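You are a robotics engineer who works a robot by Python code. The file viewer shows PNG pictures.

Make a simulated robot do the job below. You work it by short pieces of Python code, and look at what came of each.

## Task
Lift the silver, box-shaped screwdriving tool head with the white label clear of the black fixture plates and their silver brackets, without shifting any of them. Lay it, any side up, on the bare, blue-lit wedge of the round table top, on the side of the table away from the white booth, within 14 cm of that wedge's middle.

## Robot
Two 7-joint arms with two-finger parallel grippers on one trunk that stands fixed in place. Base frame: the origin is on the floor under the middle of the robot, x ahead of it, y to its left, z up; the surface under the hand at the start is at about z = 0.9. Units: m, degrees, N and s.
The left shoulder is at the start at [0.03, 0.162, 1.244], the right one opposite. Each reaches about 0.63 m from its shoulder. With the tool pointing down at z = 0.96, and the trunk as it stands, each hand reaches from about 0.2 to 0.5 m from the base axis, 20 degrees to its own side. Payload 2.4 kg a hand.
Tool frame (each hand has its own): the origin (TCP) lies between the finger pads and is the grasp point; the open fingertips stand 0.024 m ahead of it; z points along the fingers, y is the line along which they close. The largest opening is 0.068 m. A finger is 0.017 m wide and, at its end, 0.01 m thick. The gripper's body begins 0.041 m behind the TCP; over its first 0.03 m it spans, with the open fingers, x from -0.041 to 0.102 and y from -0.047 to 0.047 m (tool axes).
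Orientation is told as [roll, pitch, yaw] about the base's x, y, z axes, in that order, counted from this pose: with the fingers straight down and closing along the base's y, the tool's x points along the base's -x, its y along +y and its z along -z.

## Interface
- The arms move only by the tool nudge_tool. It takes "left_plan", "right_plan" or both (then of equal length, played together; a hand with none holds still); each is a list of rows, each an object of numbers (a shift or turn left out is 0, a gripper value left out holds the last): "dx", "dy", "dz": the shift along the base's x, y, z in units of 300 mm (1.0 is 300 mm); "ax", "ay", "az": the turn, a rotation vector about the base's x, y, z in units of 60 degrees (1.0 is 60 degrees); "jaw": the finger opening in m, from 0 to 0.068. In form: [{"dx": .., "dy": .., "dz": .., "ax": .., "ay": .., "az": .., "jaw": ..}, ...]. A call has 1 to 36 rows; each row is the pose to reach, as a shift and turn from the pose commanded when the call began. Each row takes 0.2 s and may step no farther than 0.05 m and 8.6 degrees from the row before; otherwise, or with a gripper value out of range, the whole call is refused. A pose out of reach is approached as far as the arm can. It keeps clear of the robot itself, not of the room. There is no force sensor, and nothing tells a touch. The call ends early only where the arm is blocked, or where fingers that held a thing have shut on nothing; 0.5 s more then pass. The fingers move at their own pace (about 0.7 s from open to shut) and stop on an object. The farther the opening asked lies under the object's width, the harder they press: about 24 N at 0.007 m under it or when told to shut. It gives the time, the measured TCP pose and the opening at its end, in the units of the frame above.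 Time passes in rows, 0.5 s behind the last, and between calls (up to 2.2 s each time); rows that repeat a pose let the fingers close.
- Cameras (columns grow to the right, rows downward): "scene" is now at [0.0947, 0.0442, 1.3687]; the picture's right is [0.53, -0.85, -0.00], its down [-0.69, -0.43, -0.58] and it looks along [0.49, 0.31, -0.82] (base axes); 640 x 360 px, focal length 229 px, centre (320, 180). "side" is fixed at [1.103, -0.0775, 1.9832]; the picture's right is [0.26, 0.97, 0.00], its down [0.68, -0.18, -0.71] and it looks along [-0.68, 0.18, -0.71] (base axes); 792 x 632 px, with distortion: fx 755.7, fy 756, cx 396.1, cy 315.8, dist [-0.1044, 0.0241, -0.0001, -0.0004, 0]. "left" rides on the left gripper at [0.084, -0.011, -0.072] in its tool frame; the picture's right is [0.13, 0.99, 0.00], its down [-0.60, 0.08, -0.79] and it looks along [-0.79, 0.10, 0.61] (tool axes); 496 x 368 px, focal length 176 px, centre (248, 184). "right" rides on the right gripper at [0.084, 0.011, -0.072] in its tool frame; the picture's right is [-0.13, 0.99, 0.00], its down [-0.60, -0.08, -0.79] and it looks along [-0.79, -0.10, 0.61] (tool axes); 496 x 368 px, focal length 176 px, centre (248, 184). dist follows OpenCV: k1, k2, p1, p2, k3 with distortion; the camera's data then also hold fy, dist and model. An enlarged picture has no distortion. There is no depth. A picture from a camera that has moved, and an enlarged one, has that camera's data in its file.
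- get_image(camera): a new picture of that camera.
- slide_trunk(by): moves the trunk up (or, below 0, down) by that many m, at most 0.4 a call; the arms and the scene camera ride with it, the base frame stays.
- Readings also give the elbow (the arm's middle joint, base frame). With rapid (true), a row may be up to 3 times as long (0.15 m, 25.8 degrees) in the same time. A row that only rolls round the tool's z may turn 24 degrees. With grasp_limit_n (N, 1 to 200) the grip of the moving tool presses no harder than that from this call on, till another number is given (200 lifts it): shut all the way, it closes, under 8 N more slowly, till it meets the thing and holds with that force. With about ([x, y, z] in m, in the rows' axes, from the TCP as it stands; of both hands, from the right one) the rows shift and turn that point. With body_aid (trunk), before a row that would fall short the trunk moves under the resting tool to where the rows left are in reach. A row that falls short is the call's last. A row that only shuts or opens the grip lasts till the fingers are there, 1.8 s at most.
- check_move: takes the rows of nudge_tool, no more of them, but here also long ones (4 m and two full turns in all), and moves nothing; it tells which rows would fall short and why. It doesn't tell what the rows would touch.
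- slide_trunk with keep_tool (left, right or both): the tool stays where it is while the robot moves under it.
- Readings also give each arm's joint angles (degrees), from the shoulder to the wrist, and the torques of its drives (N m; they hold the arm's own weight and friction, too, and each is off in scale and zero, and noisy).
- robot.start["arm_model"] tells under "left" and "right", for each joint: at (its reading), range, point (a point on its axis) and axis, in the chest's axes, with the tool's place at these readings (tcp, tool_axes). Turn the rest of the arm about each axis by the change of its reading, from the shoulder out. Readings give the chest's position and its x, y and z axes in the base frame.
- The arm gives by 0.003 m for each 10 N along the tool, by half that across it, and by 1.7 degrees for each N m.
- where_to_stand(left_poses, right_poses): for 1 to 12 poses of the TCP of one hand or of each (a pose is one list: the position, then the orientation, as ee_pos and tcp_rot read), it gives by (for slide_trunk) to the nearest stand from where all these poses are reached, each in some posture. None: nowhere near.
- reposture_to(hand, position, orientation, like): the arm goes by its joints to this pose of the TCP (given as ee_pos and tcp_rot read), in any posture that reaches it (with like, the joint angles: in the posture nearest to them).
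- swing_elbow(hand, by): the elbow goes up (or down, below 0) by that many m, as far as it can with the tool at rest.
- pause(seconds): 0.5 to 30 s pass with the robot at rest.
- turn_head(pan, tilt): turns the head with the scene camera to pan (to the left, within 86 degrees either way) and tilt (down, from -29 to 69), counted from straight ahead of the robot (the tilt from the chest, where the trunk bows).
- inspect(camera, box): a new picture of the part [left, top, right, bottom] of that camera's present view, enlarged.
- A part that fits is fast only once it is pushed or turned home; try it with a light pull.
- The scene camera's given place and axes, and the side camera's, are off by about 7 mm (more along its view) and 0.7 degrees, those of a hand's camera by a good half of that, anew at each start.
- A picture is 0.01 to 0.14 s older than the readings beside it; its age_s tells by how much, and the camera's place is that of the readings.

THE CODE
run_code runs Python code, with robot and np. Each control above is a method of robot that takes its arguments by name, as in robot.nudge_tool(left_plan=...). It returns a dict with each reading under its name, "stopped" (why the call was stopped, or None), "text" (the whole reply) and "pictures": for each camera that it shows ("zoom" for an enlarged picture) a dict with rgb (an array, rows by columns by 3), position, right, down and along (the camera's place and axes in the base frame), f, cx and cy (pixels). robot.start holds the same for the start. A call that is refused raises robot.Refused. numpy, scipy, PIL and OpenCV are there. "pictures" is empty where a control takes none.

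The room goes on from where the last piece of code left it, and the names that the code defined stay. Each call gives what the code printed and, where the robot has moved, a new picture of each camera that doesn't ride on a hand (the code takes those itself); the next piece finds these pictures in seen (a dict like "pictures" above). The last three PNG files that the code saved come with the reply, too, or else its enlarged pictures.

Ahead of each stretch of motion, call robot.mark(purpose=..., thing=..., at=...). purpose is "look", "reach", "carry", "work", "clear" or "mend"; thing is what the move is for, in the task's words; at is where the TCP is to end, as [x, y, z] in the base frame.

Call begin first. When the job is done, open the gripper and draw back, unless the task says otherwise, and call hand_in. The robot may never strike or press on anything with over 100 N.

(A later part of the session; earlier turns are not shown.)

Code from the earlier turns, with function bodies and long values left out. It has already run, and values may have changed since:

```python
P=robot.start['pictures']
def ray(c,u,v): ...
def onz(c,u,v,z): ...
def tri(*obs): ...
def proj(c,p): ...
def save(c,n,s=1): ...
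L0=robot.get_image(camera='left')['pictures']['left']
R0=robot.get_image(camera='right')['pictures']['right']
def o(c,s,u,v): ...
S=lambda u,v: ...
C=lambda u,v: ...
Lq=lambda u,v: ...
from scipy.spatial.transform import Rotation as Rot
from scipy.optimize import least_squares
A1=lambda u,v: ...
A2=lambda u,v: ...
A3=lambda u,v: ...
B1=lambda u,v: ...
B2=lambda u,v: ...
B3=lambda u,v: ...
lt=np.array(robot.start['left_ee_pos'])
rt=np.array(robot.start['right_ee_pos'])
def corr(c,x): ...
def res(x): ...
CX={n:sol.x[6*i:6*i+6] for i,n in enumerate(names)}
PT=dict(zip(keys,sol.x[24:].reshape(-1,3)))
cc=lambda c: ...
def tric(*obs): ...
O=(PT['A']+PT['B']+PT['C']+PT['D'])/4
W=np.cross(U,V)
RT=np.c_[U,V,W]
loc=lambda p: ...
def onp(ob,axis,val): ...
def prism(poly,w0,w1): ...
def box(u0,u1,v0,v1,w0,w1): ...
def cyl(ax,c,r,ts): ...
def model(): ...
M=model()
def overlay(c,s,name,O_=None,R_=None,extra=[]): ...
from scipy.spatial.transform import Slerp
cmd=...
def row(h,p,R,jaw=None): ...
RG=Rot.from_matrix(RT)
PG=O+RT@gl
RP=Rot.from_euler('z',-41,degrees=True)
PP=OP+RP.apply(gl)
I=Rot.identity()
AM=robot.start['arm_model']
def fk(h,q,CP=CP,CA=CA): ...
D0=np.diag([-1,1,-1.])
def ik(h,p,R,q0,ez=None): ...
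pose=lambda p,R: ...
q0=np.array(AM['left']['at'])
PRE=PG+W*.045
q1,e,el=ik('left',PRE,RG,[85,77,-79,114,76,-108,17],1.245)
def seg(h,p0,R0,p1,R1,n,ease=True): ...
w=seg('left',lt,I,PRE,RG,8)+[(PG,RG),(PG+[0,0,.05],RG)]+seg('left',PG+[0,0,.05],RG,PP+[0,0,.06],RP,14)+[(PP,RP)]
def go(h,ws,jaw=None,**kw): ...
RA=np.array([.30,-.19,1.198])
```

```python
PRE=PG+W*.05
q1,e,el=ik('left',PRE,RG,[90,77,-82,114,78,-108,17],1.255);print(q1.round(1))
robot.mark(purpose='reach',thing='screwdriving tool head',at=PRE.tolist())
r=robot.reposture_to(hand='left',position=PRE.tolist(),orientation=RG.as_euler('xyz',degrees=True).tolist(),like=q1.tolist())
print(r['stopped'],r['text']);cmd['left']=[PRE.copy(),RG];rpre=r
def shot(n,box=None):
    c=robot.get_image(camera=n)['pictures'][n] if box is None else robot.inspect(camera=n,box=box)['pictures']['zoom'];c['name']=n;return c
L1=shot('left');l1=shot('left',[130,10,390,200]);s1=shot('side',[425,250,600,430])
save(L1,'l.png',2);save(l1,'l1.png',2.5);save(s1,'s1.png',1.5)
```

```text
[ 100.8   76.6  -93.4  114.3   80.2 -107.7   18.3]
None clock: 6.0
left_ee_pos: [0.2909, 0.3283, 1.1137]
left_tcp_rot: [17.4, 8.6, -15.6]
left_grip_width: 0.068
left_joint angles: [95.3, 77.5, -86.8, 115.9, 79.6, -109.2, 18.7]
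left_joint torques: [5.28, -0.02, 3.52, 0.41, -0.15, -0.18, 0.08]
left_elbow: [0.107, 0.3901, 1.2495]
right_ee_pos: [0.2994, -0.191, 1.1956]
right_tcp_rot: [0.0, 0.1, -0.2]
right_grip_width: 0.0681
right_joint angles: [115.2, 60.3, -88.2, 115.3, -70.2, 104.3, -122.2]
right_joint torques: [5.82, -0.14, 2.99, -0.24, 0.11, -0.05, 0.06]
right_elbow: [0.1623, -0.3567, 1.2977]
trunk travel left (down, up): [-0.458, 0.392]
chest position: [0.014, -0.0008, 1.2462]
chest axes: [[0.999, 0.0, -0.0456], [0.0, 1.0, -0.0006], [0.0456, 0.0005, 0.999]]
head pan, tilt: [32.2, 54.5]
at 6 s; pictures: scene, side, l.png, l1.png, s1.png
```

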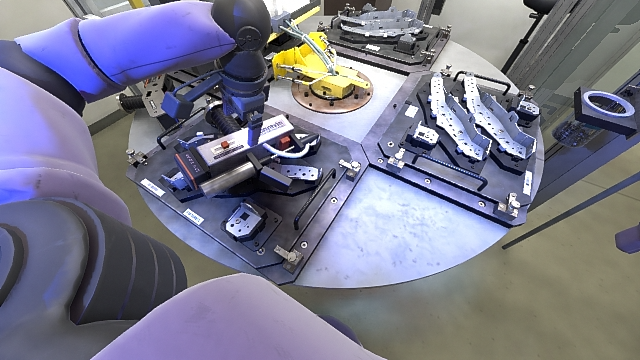

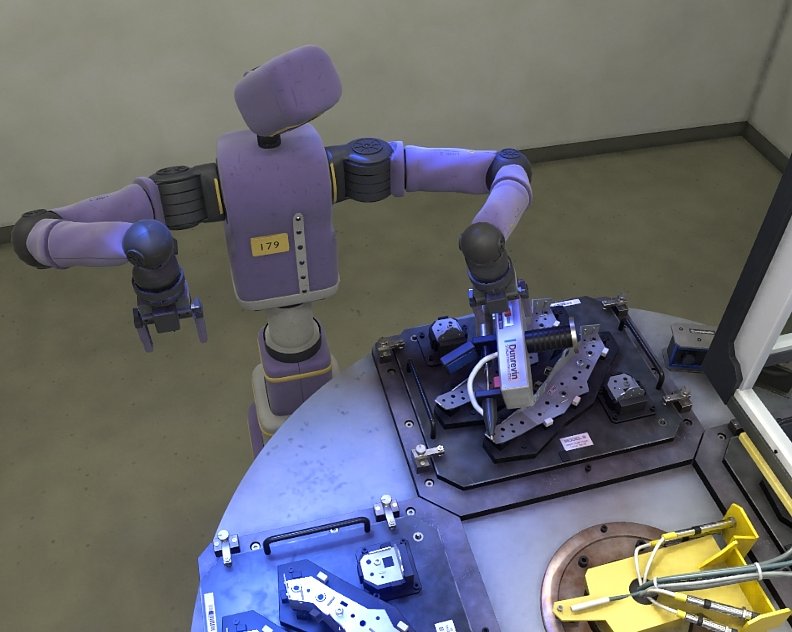

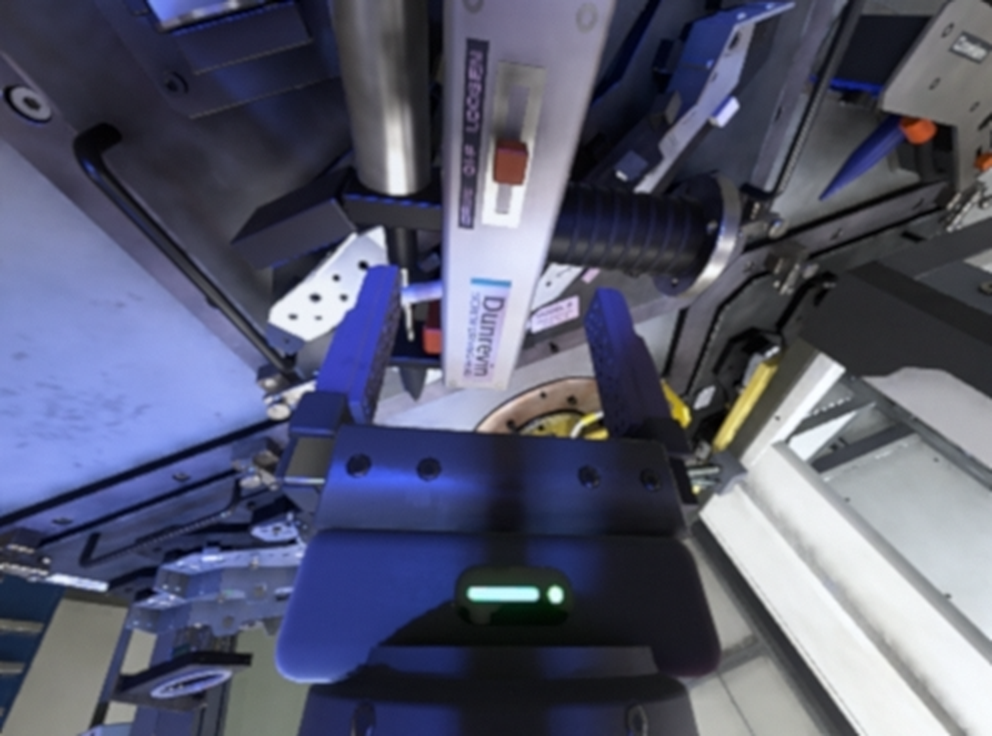

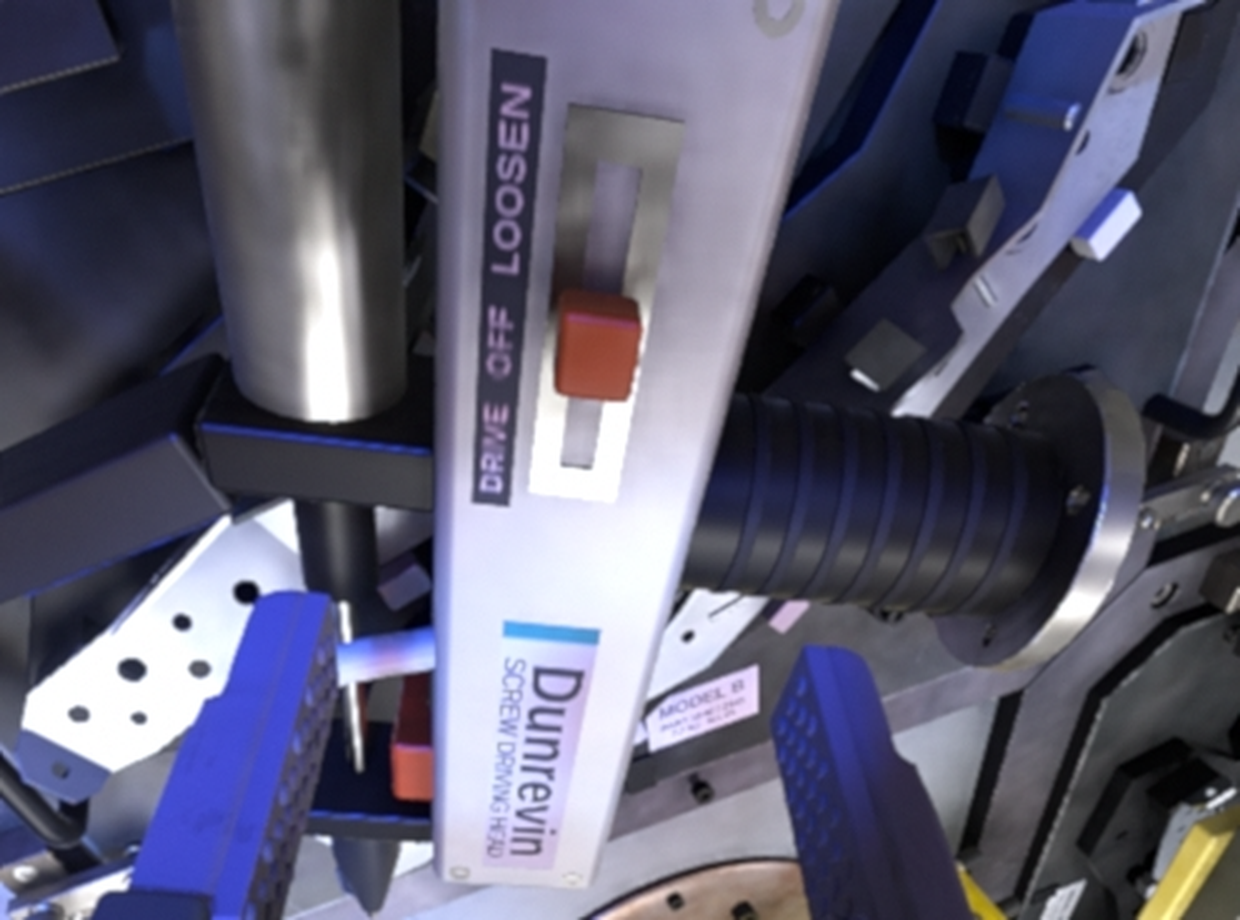

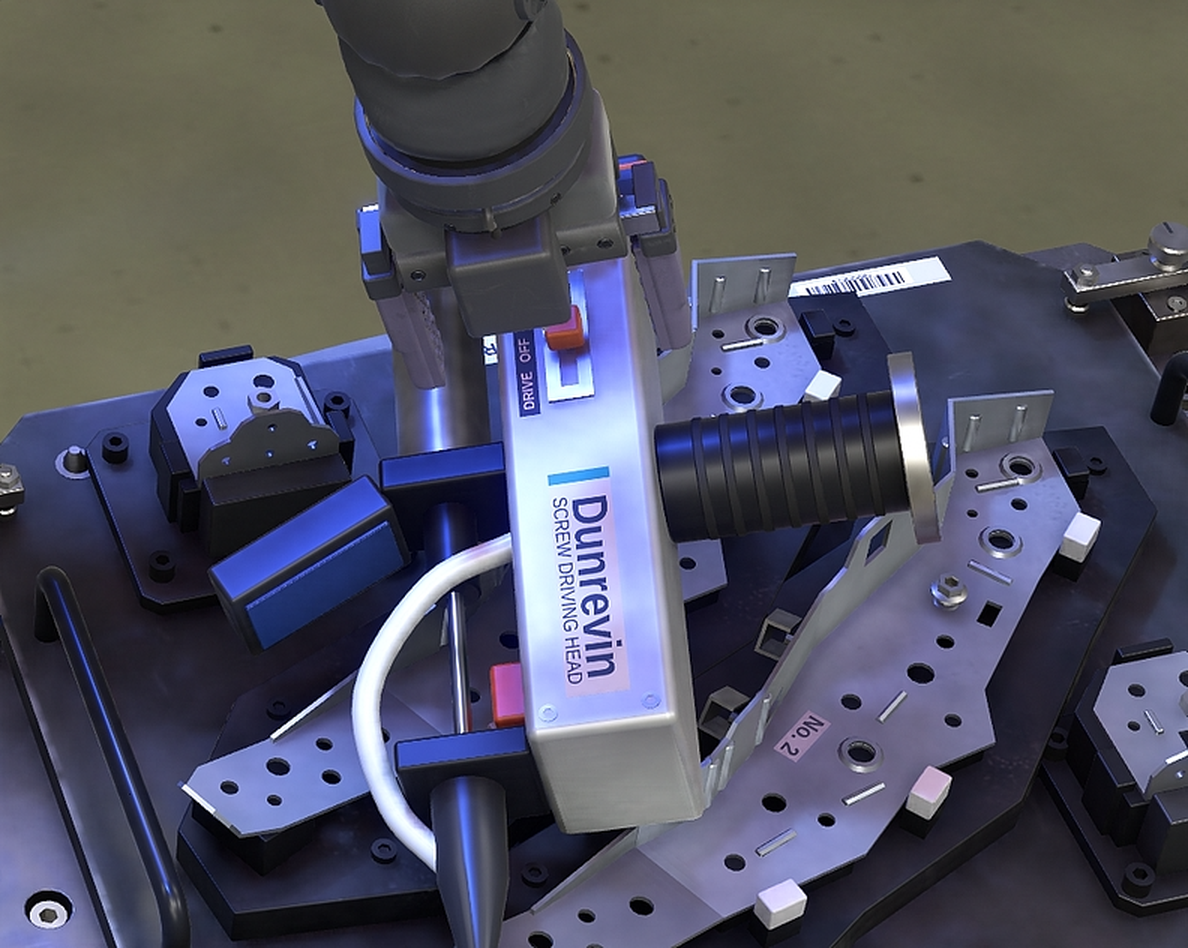

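```python
ax=lambda c:np.c_[c['right'],c['down'],c['along']]
REF={'left':ax(L0),'right':ax(R0),'scene':ax(P['scene']),'side':ax(P['side'])}
def cc(c):
    n=c['name'];R=ax(c)@REF[n].T;return corr(c,np.r_[R@CX[n][:3],R@CX[n][3:]])
LP={k:RT.T@(PT[k]-O) for k in 'A B C D sw bar_c bar_h tip'.split()}
ob={'A':o(L1,2,473,1),'B':o(l1,2.5,778,10),'C':o(l1,2.5,459,873),'D':o(l1,2.5,574,879),'bar_c':o(l1,2.5,504,629),'bar_h':o(l1,2.5,599,637),'sw':o(l1,2.5,597,355),'hole1':o(l1,2.5,131,669),'hole2':o(l1,2.5,79,714),'bolt0':o(L1,2,30,104)}
for k,(c,u,v) in ob.items(): print(k,((proj(cc(c),PT[k])-[u,v])/c['f']*((PT[k]-c['position'])@c['along'])*1000).round(1))
def fitpose(obs,O0,R0):
    def f(x):
        R=Rot.from_rotvec(x[3:]).as_matrix()@R0;r=[]
        for k,(c,u,v) in obs:
            p=O0+x[:3]+R@LP[k];r+=list((proj(cc(c),p)-[u,v])/c['f']*((p-c['position'])@c['along'])*1000)
        return r
    s=least_squares(f,np.zeros(6),x_scale=.001);return O0+s.x[:3],Rot.from_rotvec(s.x[3:]).as_matrix()@R0,np.sqrt(np.mean(s.fun**2))
O1,R1,e=fitpose([(k,v) for k,v in ob.items() if k in LP],O,RT);print(loc(O1),Rot.from_matrix(RT.T@R1).as_rotvec(degrees=True),e)
for sg,uv in ((1,(676,350)),(-1,(444,386))):
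    p=np.array(rpre['left_ee_pos'])+RT@[.0085,sg*.034,-.024];print(proj(cc(s1),p)*1.5,uv)
for sg,uv in ((1,(806,647)),(-1,(330,594))):
    p=np.array(rpre['left_ee_pos'])+RT@[-.0085,sg*.034,-.024];print(proj(cc(l1),p)*2.5,uv)
fing=[[O+RT@np.array(q)/1000 for q in l] for s in (1,-1) for l in box(-30.5,-13.5,s*28,s*38,-11.5,5)]
overlay(l1,2.5,'o3.png',extra=fing)
print('brk',loc(tric(o(l1,2.5,200,424),S(380,355),C(712,487))[0]))
w=[(PG,RG),(PG+[0,0,.06],RG)]+seg('left',PG+[0,0,.06],RG,PP+[0,0,.12],RP,14)+[(PP,RP),(PP+[0,0,.12],RP)]
print(robot.check_move(left_plan=[row('left',*x) for x in w])['text'])
```

```text
A [1.8 1. ]
B [1.8 0.8]
C [1.7 0.3]
D [0.8 1. ]
bar_c [2.2 1.2]
bar_h [1.2 1.6]
sw [2.  1.5]
hole1 [2.4 1.1]
hole2 [2.1 1.2]
bolt0 [3.3 2. ]
[-0.3 -1.7 -1.4] [-0.92375245 -0.53034237  0.16969377] 0.31924840149677136
[658.09722851 348.78200936] (676, 350)
[446.64414316 382.88534605] (444, 386)
[811.0241726  648.41507553] (806, 647)
[345.78957212 599.07364371] (330, 594)
brk [-23.8 -67.3 -12.6]
every row is in reach
at 6 s; pictures: scene, side, o3.png
```

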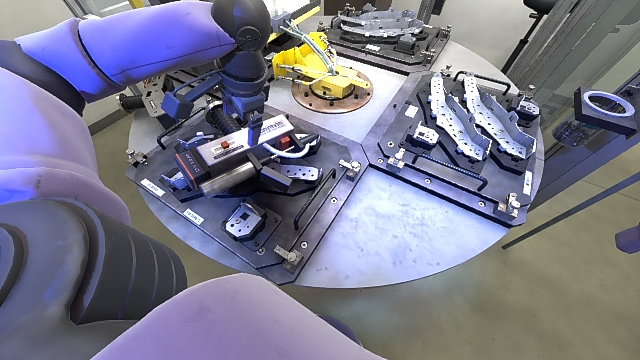

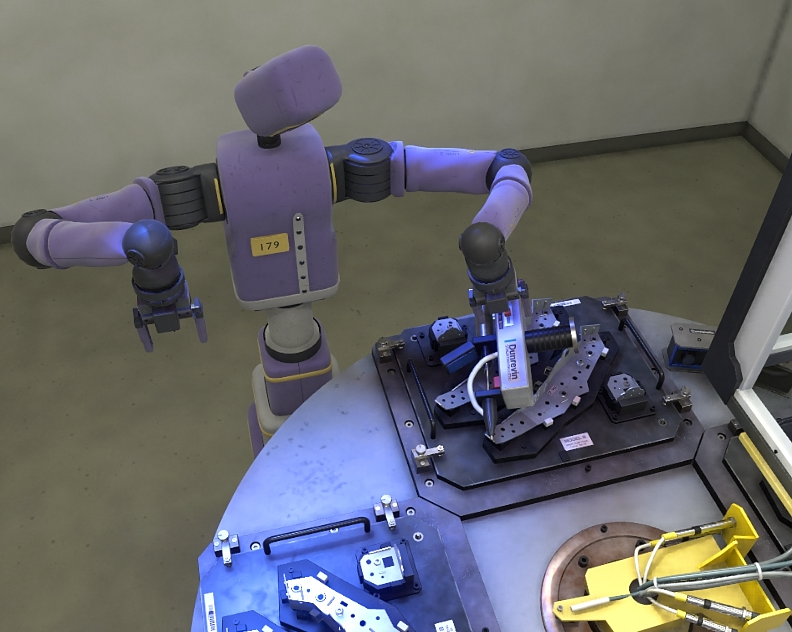

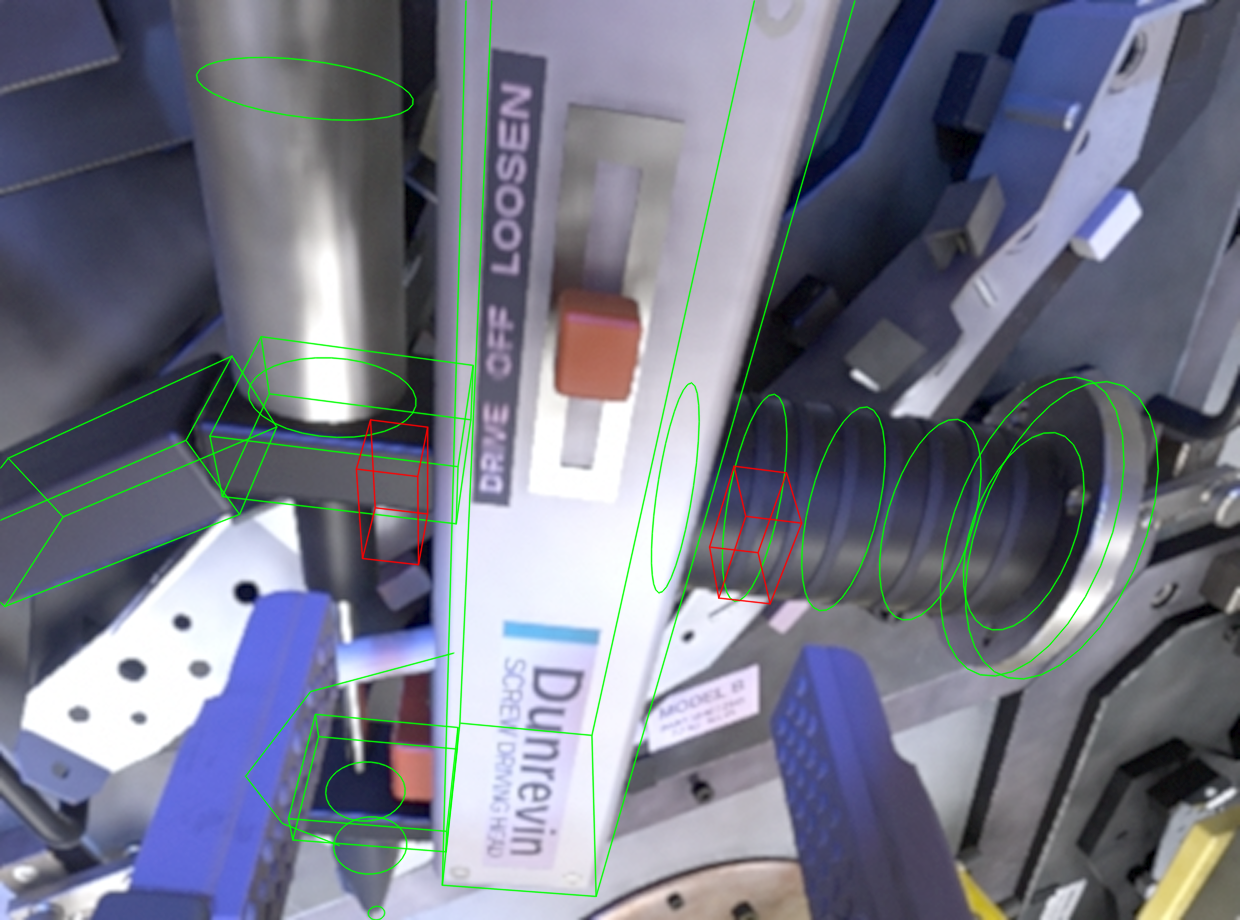

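```python
gl=np.array([-.022,-.0006,.0118]);PG=O+RT@gl
robot.mark(purpose='reach',thing='screwdriving tool head',at=PG.tolist())
w=seg('left',PRE,RG,PG,RG,6)+[(PG,RG)]
r=go('left',w,[.058]*6+[0.0]);rg=r
l2=shot('left',[130,10,390,200]);s2=shot('side',[425,250,600,430]);c2=shot('scene',[165,95,330,205])
save(l2,'l1.png',2.5);save(s2,'s1.png',1.5);save(c2,'c1.png',2)
```

```text
None
clock: 8.4
left_ee_pos: [0.2872, 0.3458, 1.067]
left_tcp_rot: [17.2, 8.7, -15.5]
left_grip_width: 0.048
left_joint angles: [88.2, 80.2, -90.3, 114.4, 73.7, -99.6, 16.7]
left_joint torques: [4.26, 0.6, 2.77, 0.92, 0.13, 0.04, 0.07]
left_elbow: [0.0966, 0.3943, 1.2385]
right_ee_pos: [0.2995, -0.1907, 1.1956]
right_tcp_rot: [0.0, 0.1, -0.2]
right_grip_width: 0.0681
right_joint angles: [115.2, 60.3, -88.2, 115.2, -70.2, 104.3, -122.3]
right_joint torques: [6.01, 0.22, 3.1, 0.04, 0.14, -0.04, 0.11]
right_elbow: [0.1623, -0.3567, 1.2977]
left joints allow a turn about the tool's z of: [190.0, -150.0]
trunk travel left (down, up): [-0.458, 0.392]
chest position: [0.0139, -0.0006, 1.2462]
chest axes: [[0.999, 0.0, -0.0454], [0.0, 1.0, -0.0007], [0.0454, 0.0007, 0.999]]
head pan, tilt: [32.2, 54.5]
at 8 s; pictures: scene, side, l1.png, s1.png, c1.png
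```

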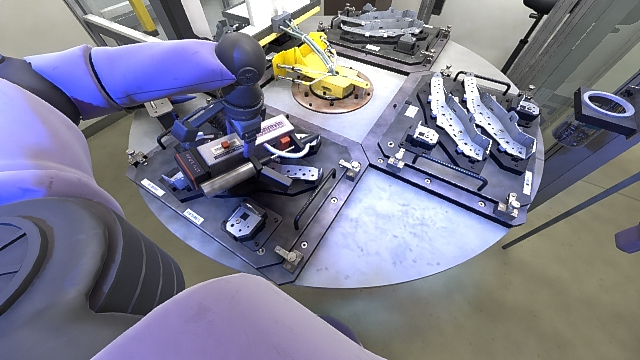

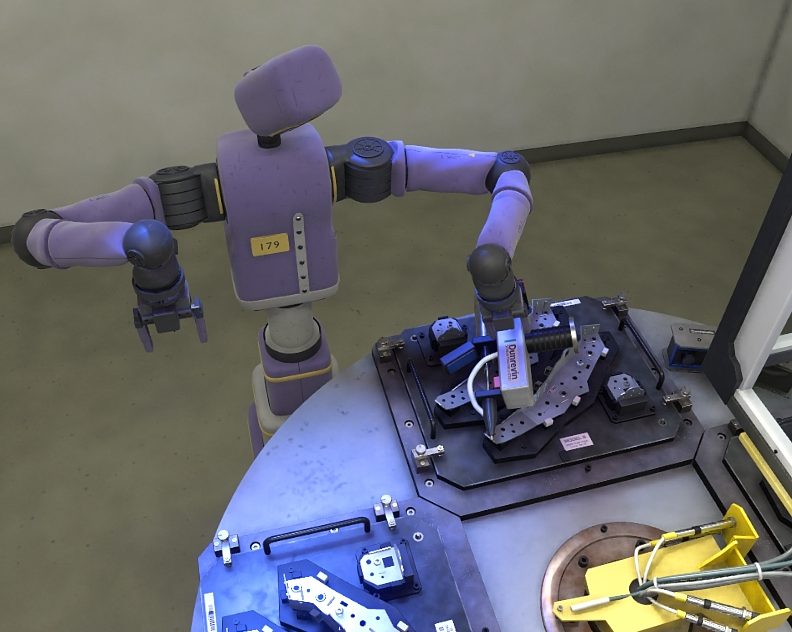

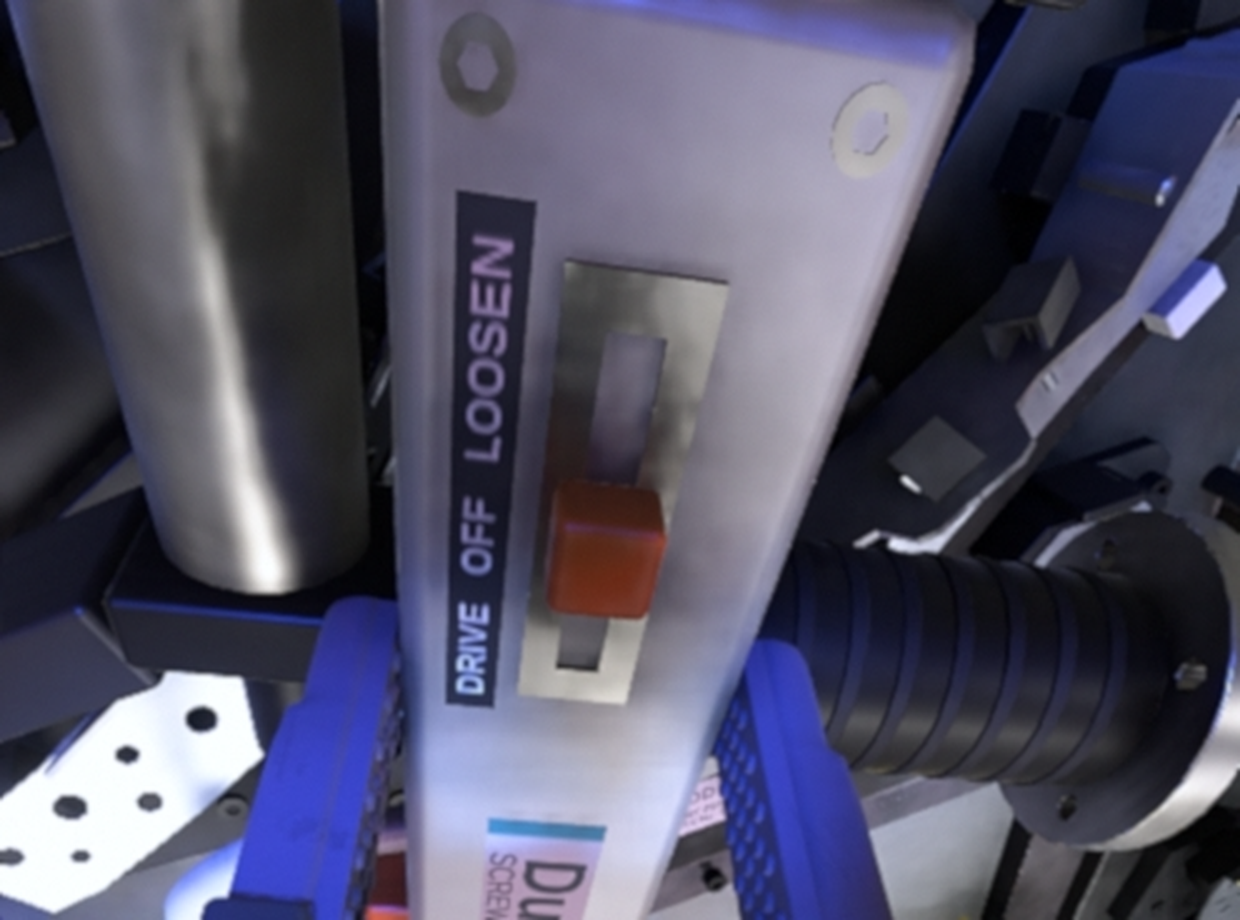

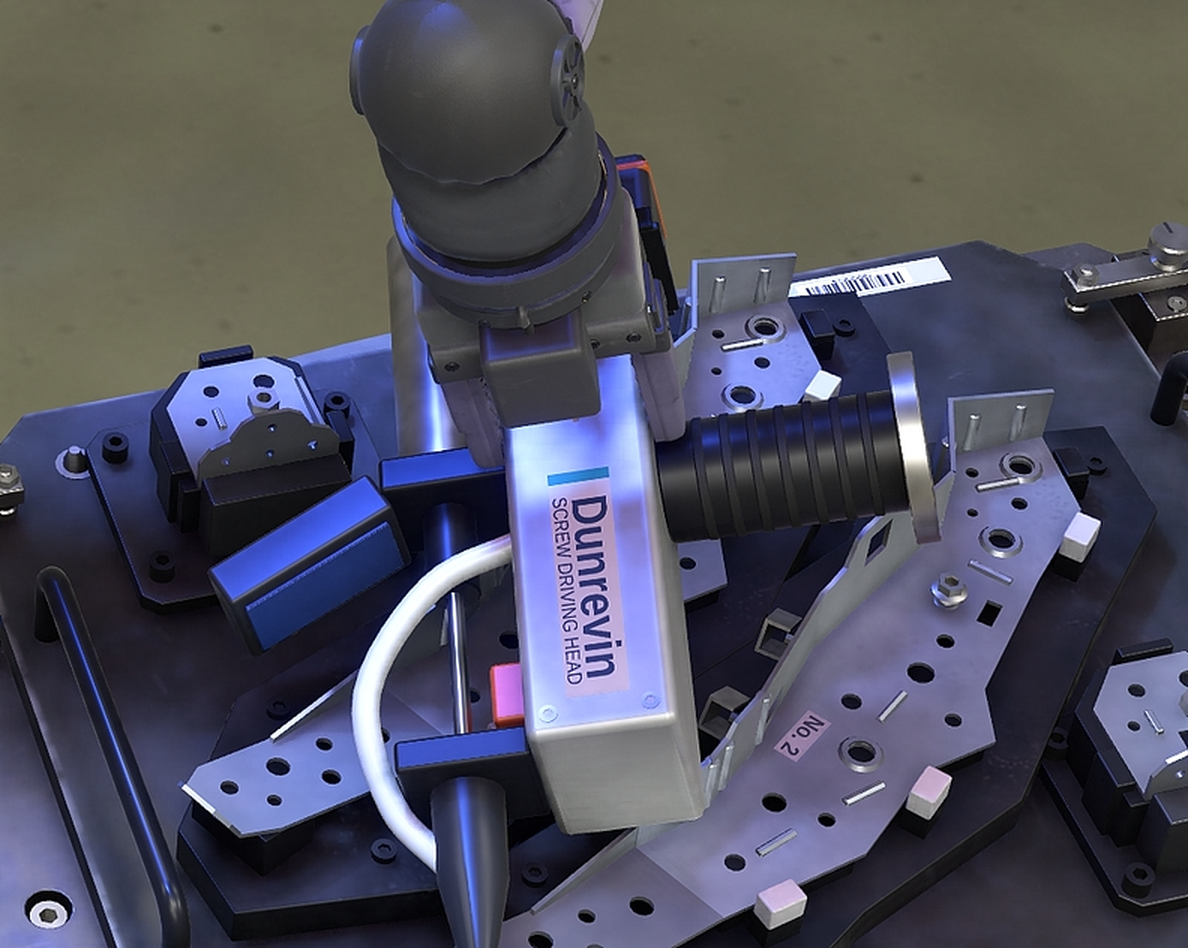

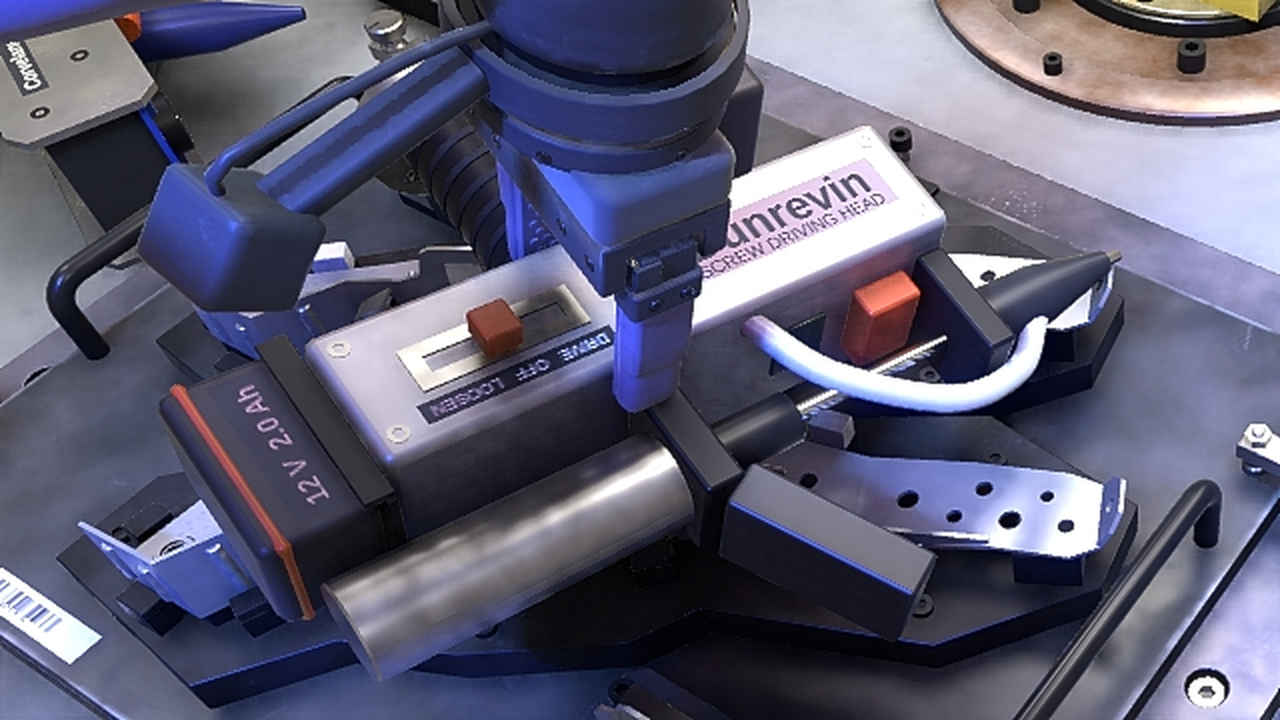

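```python
PL=PG+[0,0,.03]
robot.mark(purpose='carry',thing='screwdriving tool head',at=PL.tolist())
r=go('left',seg('left',PG,RG,PL,RG,6));rl=r
l3=shot('left',[130,10,390,200]);s3=shot('side',[425,250,600,430]);c3=shot('scene',[165,95,330,205])
save(l3,'l1.png',2.5);save(s3,'s1.png',1.5);save(c3,'c1.png',2)
```

```text
None
clock: 10.0
left_ee_pos: [0.29, 0.3448, 1.096]
left_tcp_rot: [17.1, 8.8, -15.7]
left_grip_width: 0.048
left_joint angles: [91.6, 80.2, -86.7, 115.3, 77.0, -105.7, 15.9]
left_joint torques: [9.16, -0.26, 7.36, 0.02, -1.02, -0.81, 0.05]
left_elbow: [0.0978, 0.3945, 1.2429]
right_ee_pos: [0.2981, -0.1892, 1.1967]
right_tcp_rot: [0.0, 0.1, -0.2]
right_grip_width: 0.0681
right_joint angles: [115.3, 60.9, -88.1, 115.8, -70.1, 104.3, -122.3]
right_joint torques: [5.55, 0.03, 2.99, -0.45, 0.08, -0.08, 0.02]
right_elbow: [0.1583, -0.3577, 1.3037]
left joints allow a turn about the tool's z of: [180.0, -150.0]
trunk travel left (down, up): [-0.458, 0.392]
chest position: [0.0166, 0.0033, 1.2452]
chest axes: [[0.9989, -0.0001, -0.0469], [0.0, 1.0, -0.0024], [0.0469, 0.0024, 0.9989]]
head pan, tilt: [32.2, 54.5]
at 10 s; pictures: scene, side, l1.png, s1.png, c1.png
```

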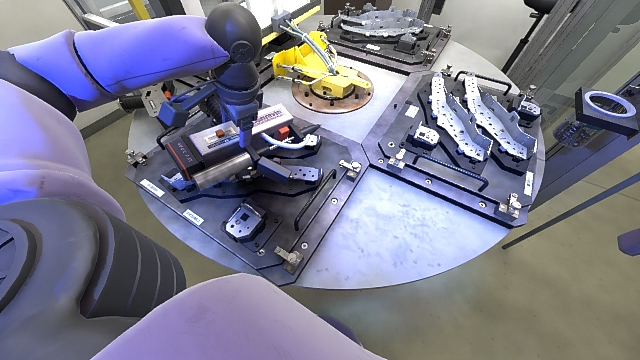

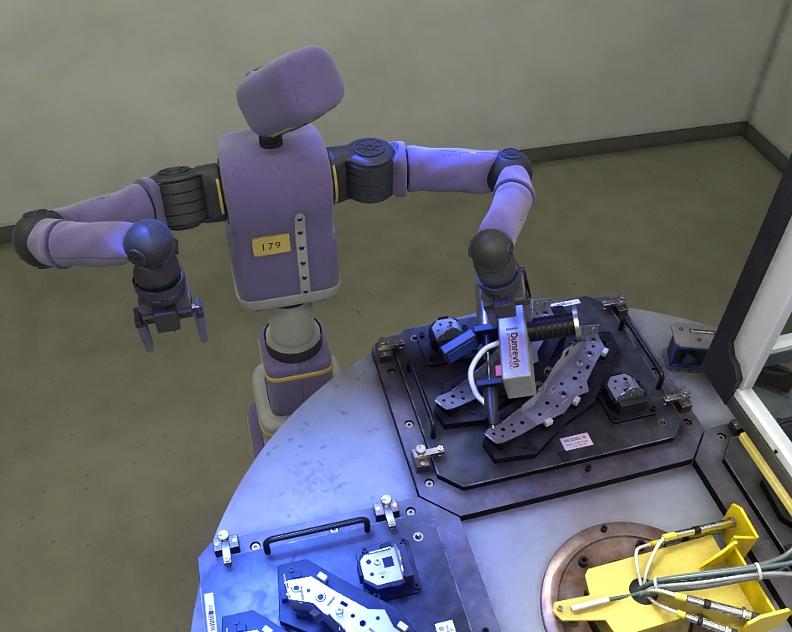

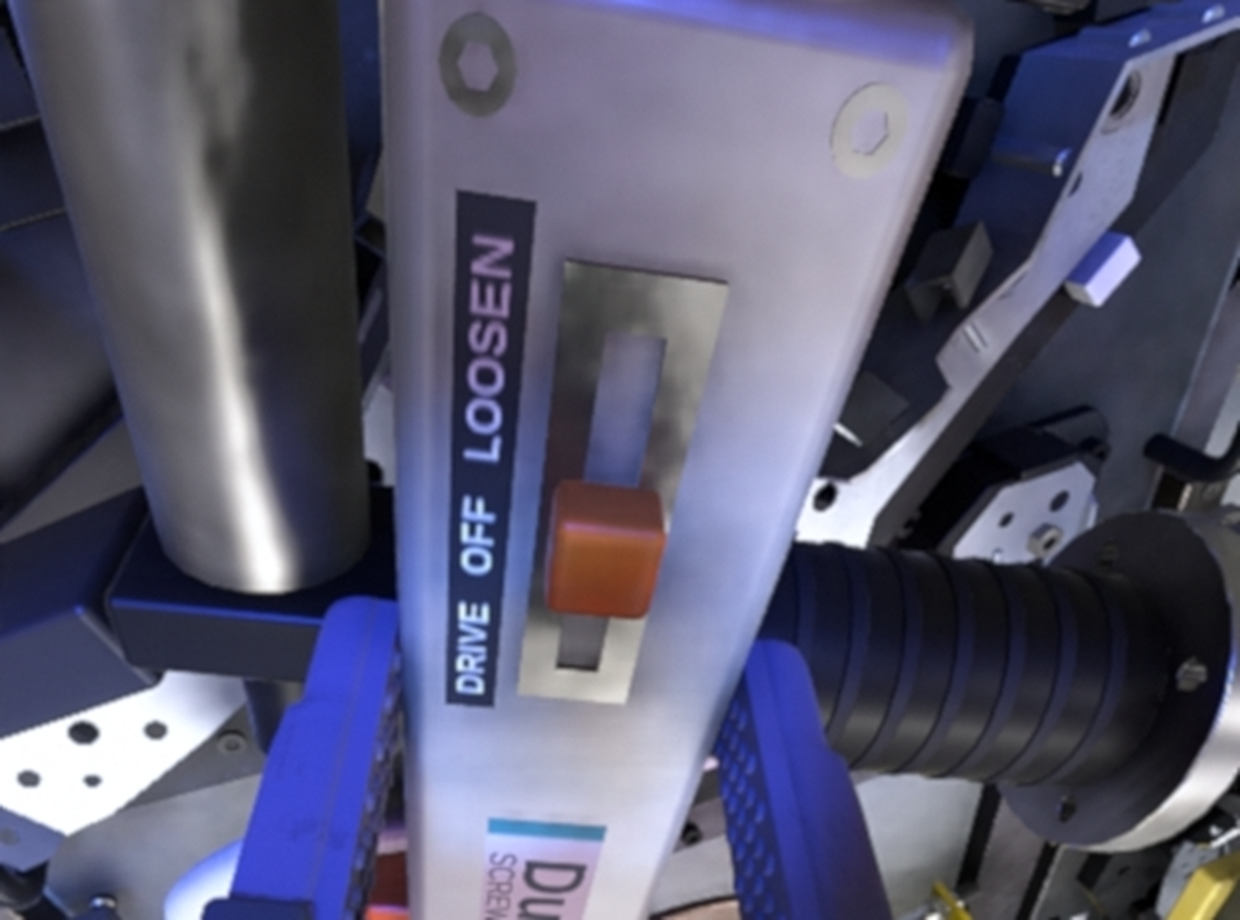

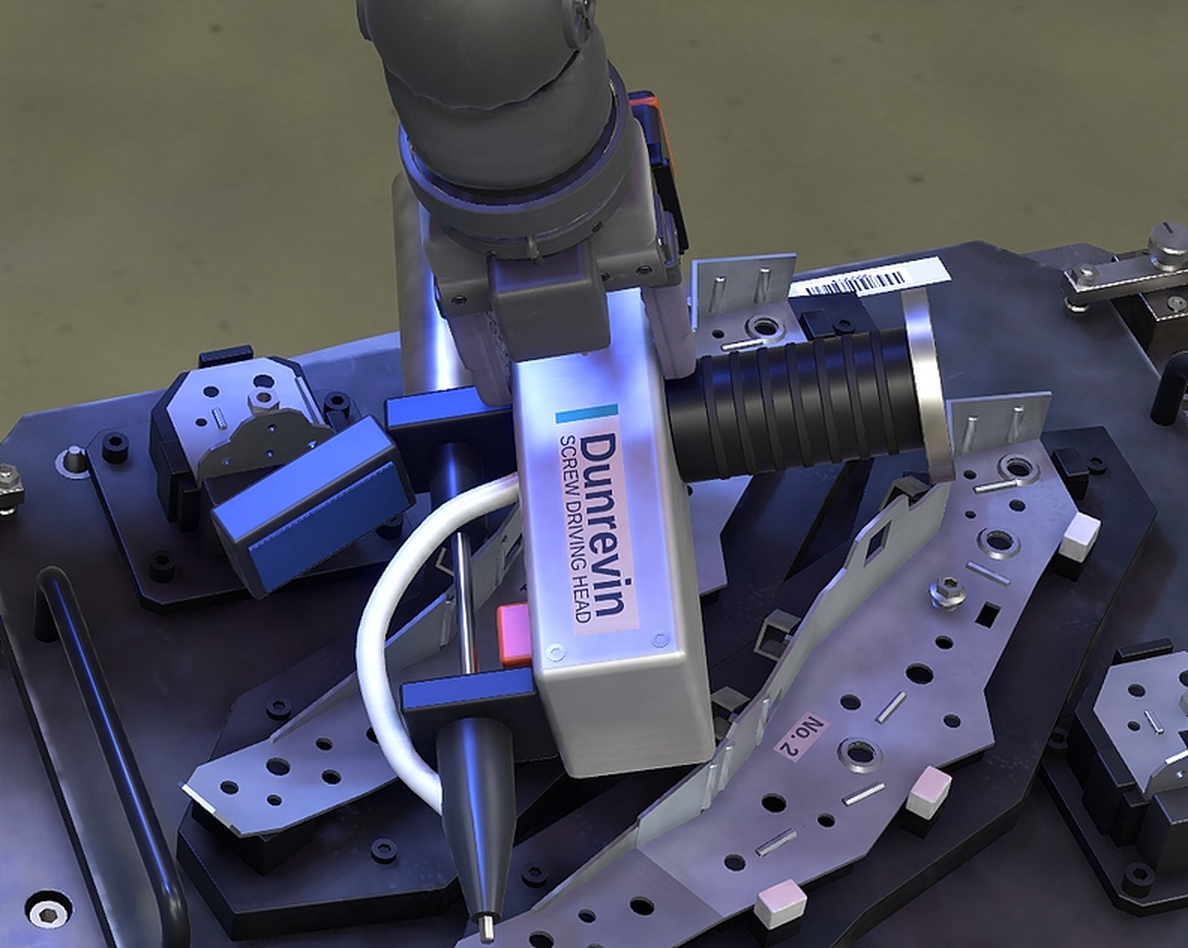

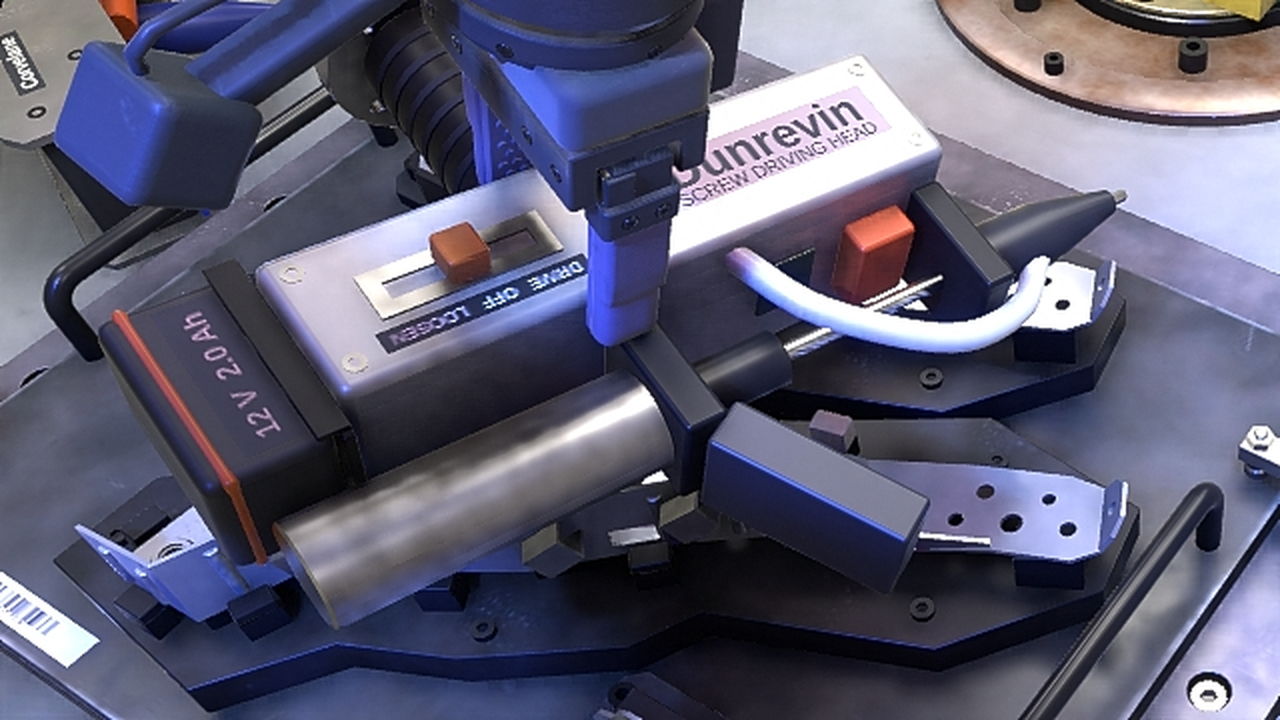

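```python
pts=np.array([q for Ls in M.values() for l in Ls for q in l])/1000
OP=np.array([.371,.005,.966]);PP=OP+RP.apply([-.022,0,.013]);PH=PP+[0,0,.025]
ss=lambda t,a,b:(lambda s:s*s*(3-2*s))(np.clip((t-a)/(b-a),0,1))
sl=Slerp([0,1],Rot.concatenate([RG,RP]));N=26;wc=[]
for t in np.arange(1,N+1)/N:
    p=PL+(PH-PL)*ss(t,.08,.8);p[2]=PL[2]+.04*ss(t,0,.25)+(PH[2]-PL[2]-.04)*ss(t,.5,1)
    R=sl(ss(t,0,.7));wc.append((p,R));q=p+R.apply(pts-gl);m=(q[:,0]>.48)|(q[:,1]>.13)
    print(p.round(3),q[:,2].min().round(3),q[m,2].min().round(3) if m.any() else None,q[:,0].max().round(3),q[:,1].max().round(3),q[:,0].min().round(3))
print(robot.check_move(left_plan=[row('left',*x) for x in wc+[(PP,RP)]])['text'])
```

```text
[0.288 0.345 1.098] 0.998 0.998 0.452 0.469 0.165
[0.288 0.345 1.105] 1.005 1.005 0.451 0.469 0.165
[0.288 0.342 1.113] 1.015 1.015 0.45 0.466 0.166
[0.29  0.335 1.122] 1.026 1.026 0.45 0.457 0.168
[0.292 0.323 1.13 ] 1.034 1.034 0.45 0.444 0.171
[0.295 0.308 1.135] 1.04 1.04 0.45 0.427 0.175
[0.299 0.289 1.136] 1.042 1.042 0.451 0.407 0.179
[0.303 0.268 1.136] 1.043 1.043 0.451 0.383 0.184
[0.308 0.244 1.136] 1.045 1.045 0.452 0.358 0.188
[0.313 0.219 1.136] 1.046 1.046 0.453 0.33 0.194
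[0.319 0.194 1.136] 1.048 1.053 0.454 0.302 0.199
[0.324 0.168 1.136] 1.05 1.061 0.455 0.274 0.205
[0.329 0.142 1.136] 1.052 1.06 0.456 0.246 0.21
[0.334 0.117 1.133] 1.052 1.057 0.457 0.219 0.215
[0.339 0.094 1.127] 1.047 1.051 0.458 0.194 0.22
[0.343 0.073 1.118] 1.039 1.041 0.46 0.173 0.225
[0.347 0.054 1.106] 1.028 1.03 0.462 0.155 0.229
[0.35  0.039 1.092] 1.014 1.024 0.464 0.14 0.232
[0.353 0.028 1.077] 1.0 None 0.466 0.129 0.235
[0.354 0.021 1.062] 0.984 None 0.468 0.122 0.236
[0.354 0.019 1.047] 0.97 None 0.468 0.12 0.236
[0.354 0.019 1.034] 0.956 None 0.468 0.12 0.236
[0.354 0.019 1.022] 0.944 None 0.468 0.12 0.236
[0.354 0.019 1.012] 0.935 None 0.468 0.12 0.236
[0.354 0.019 1.006] 0.928 None 0.468 0.12 0.236
[0.354 0.019 1.004] 0.926 None 0.468 0.12 0.236
every row is in reach
at 10 s; pictures: scene, side
```

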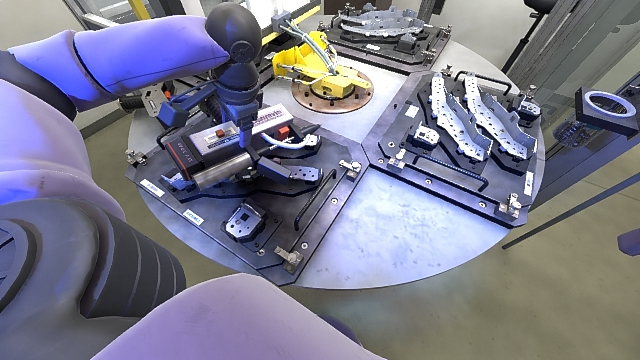

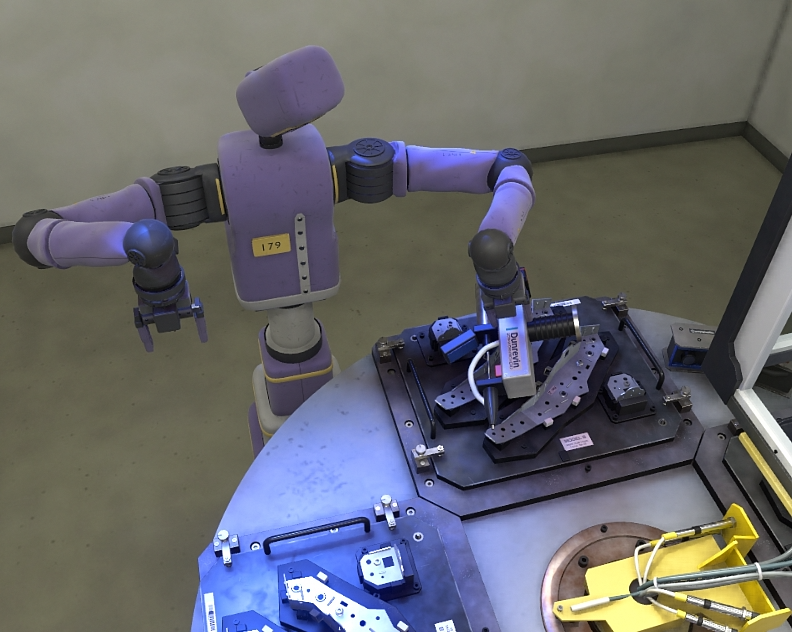

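```python
robot.mark(purpose='carry',thing='screwdriving tool head',at=PH.tolist())
r=go('left',wc);rh=r
l4=shot('left',[130,10,390,200]);s4=shot('side',[220,350,440,540]);c4=shot('scene',[290,150,530,300]);r4=shot('right')
save(l4,'l1.png',2.5);save(s4,'s1.png',1.5);save(c4,'c1.png',2)
```

```text
None
clock: 15.8
left_ee_pos: [0.3544, 0.0164, 1.004]
left_tcp_rot: [0.3, 0.3, -41.2]
left_grip_width: 0.048
left_joint angles: [81.9, 20.0, -92.9, 92.5, 79.5, -84.3, 32.1]
left_joint torques: [14.45, -0.75, 8.24, 1.42, -0.01, 0.13, 0.05]
left_elbow: [0.2599, 0.2188, 1.2024]
right_ee_pos: [0.299, -0.1923, 1.196]
right_tcp_rot: [0.1, 0.1, -0.2]
right_grip_width: 0.0681
right_joint angles: [115.5, 60.8, -88.0, 116.2, -69.8, 104.4, -121.7]
right_joint torques: [5.71, -0.6, 2.95, -0.45, 0.08, -0.07, 0.05]
right_elbow: [0.1583, -0.3577, 1.3037]
left joints allow a turn about the tool's z of: [200.0, -140.0]
trunk travel left (down, up): [-0.458, 0.392]
chest position: [0.0172, -0.0011, 1.2448]
chest axes: [[0.9988, 0.0001, -0.0483], [0.0, 1.0, 0.0011], [0.0483, -0.0011, 0.9988]]
head pan, tilt: [32.2, 54.5]
at 16 s; pictures: scene, side, l1.png, s1.png, c1.png
```

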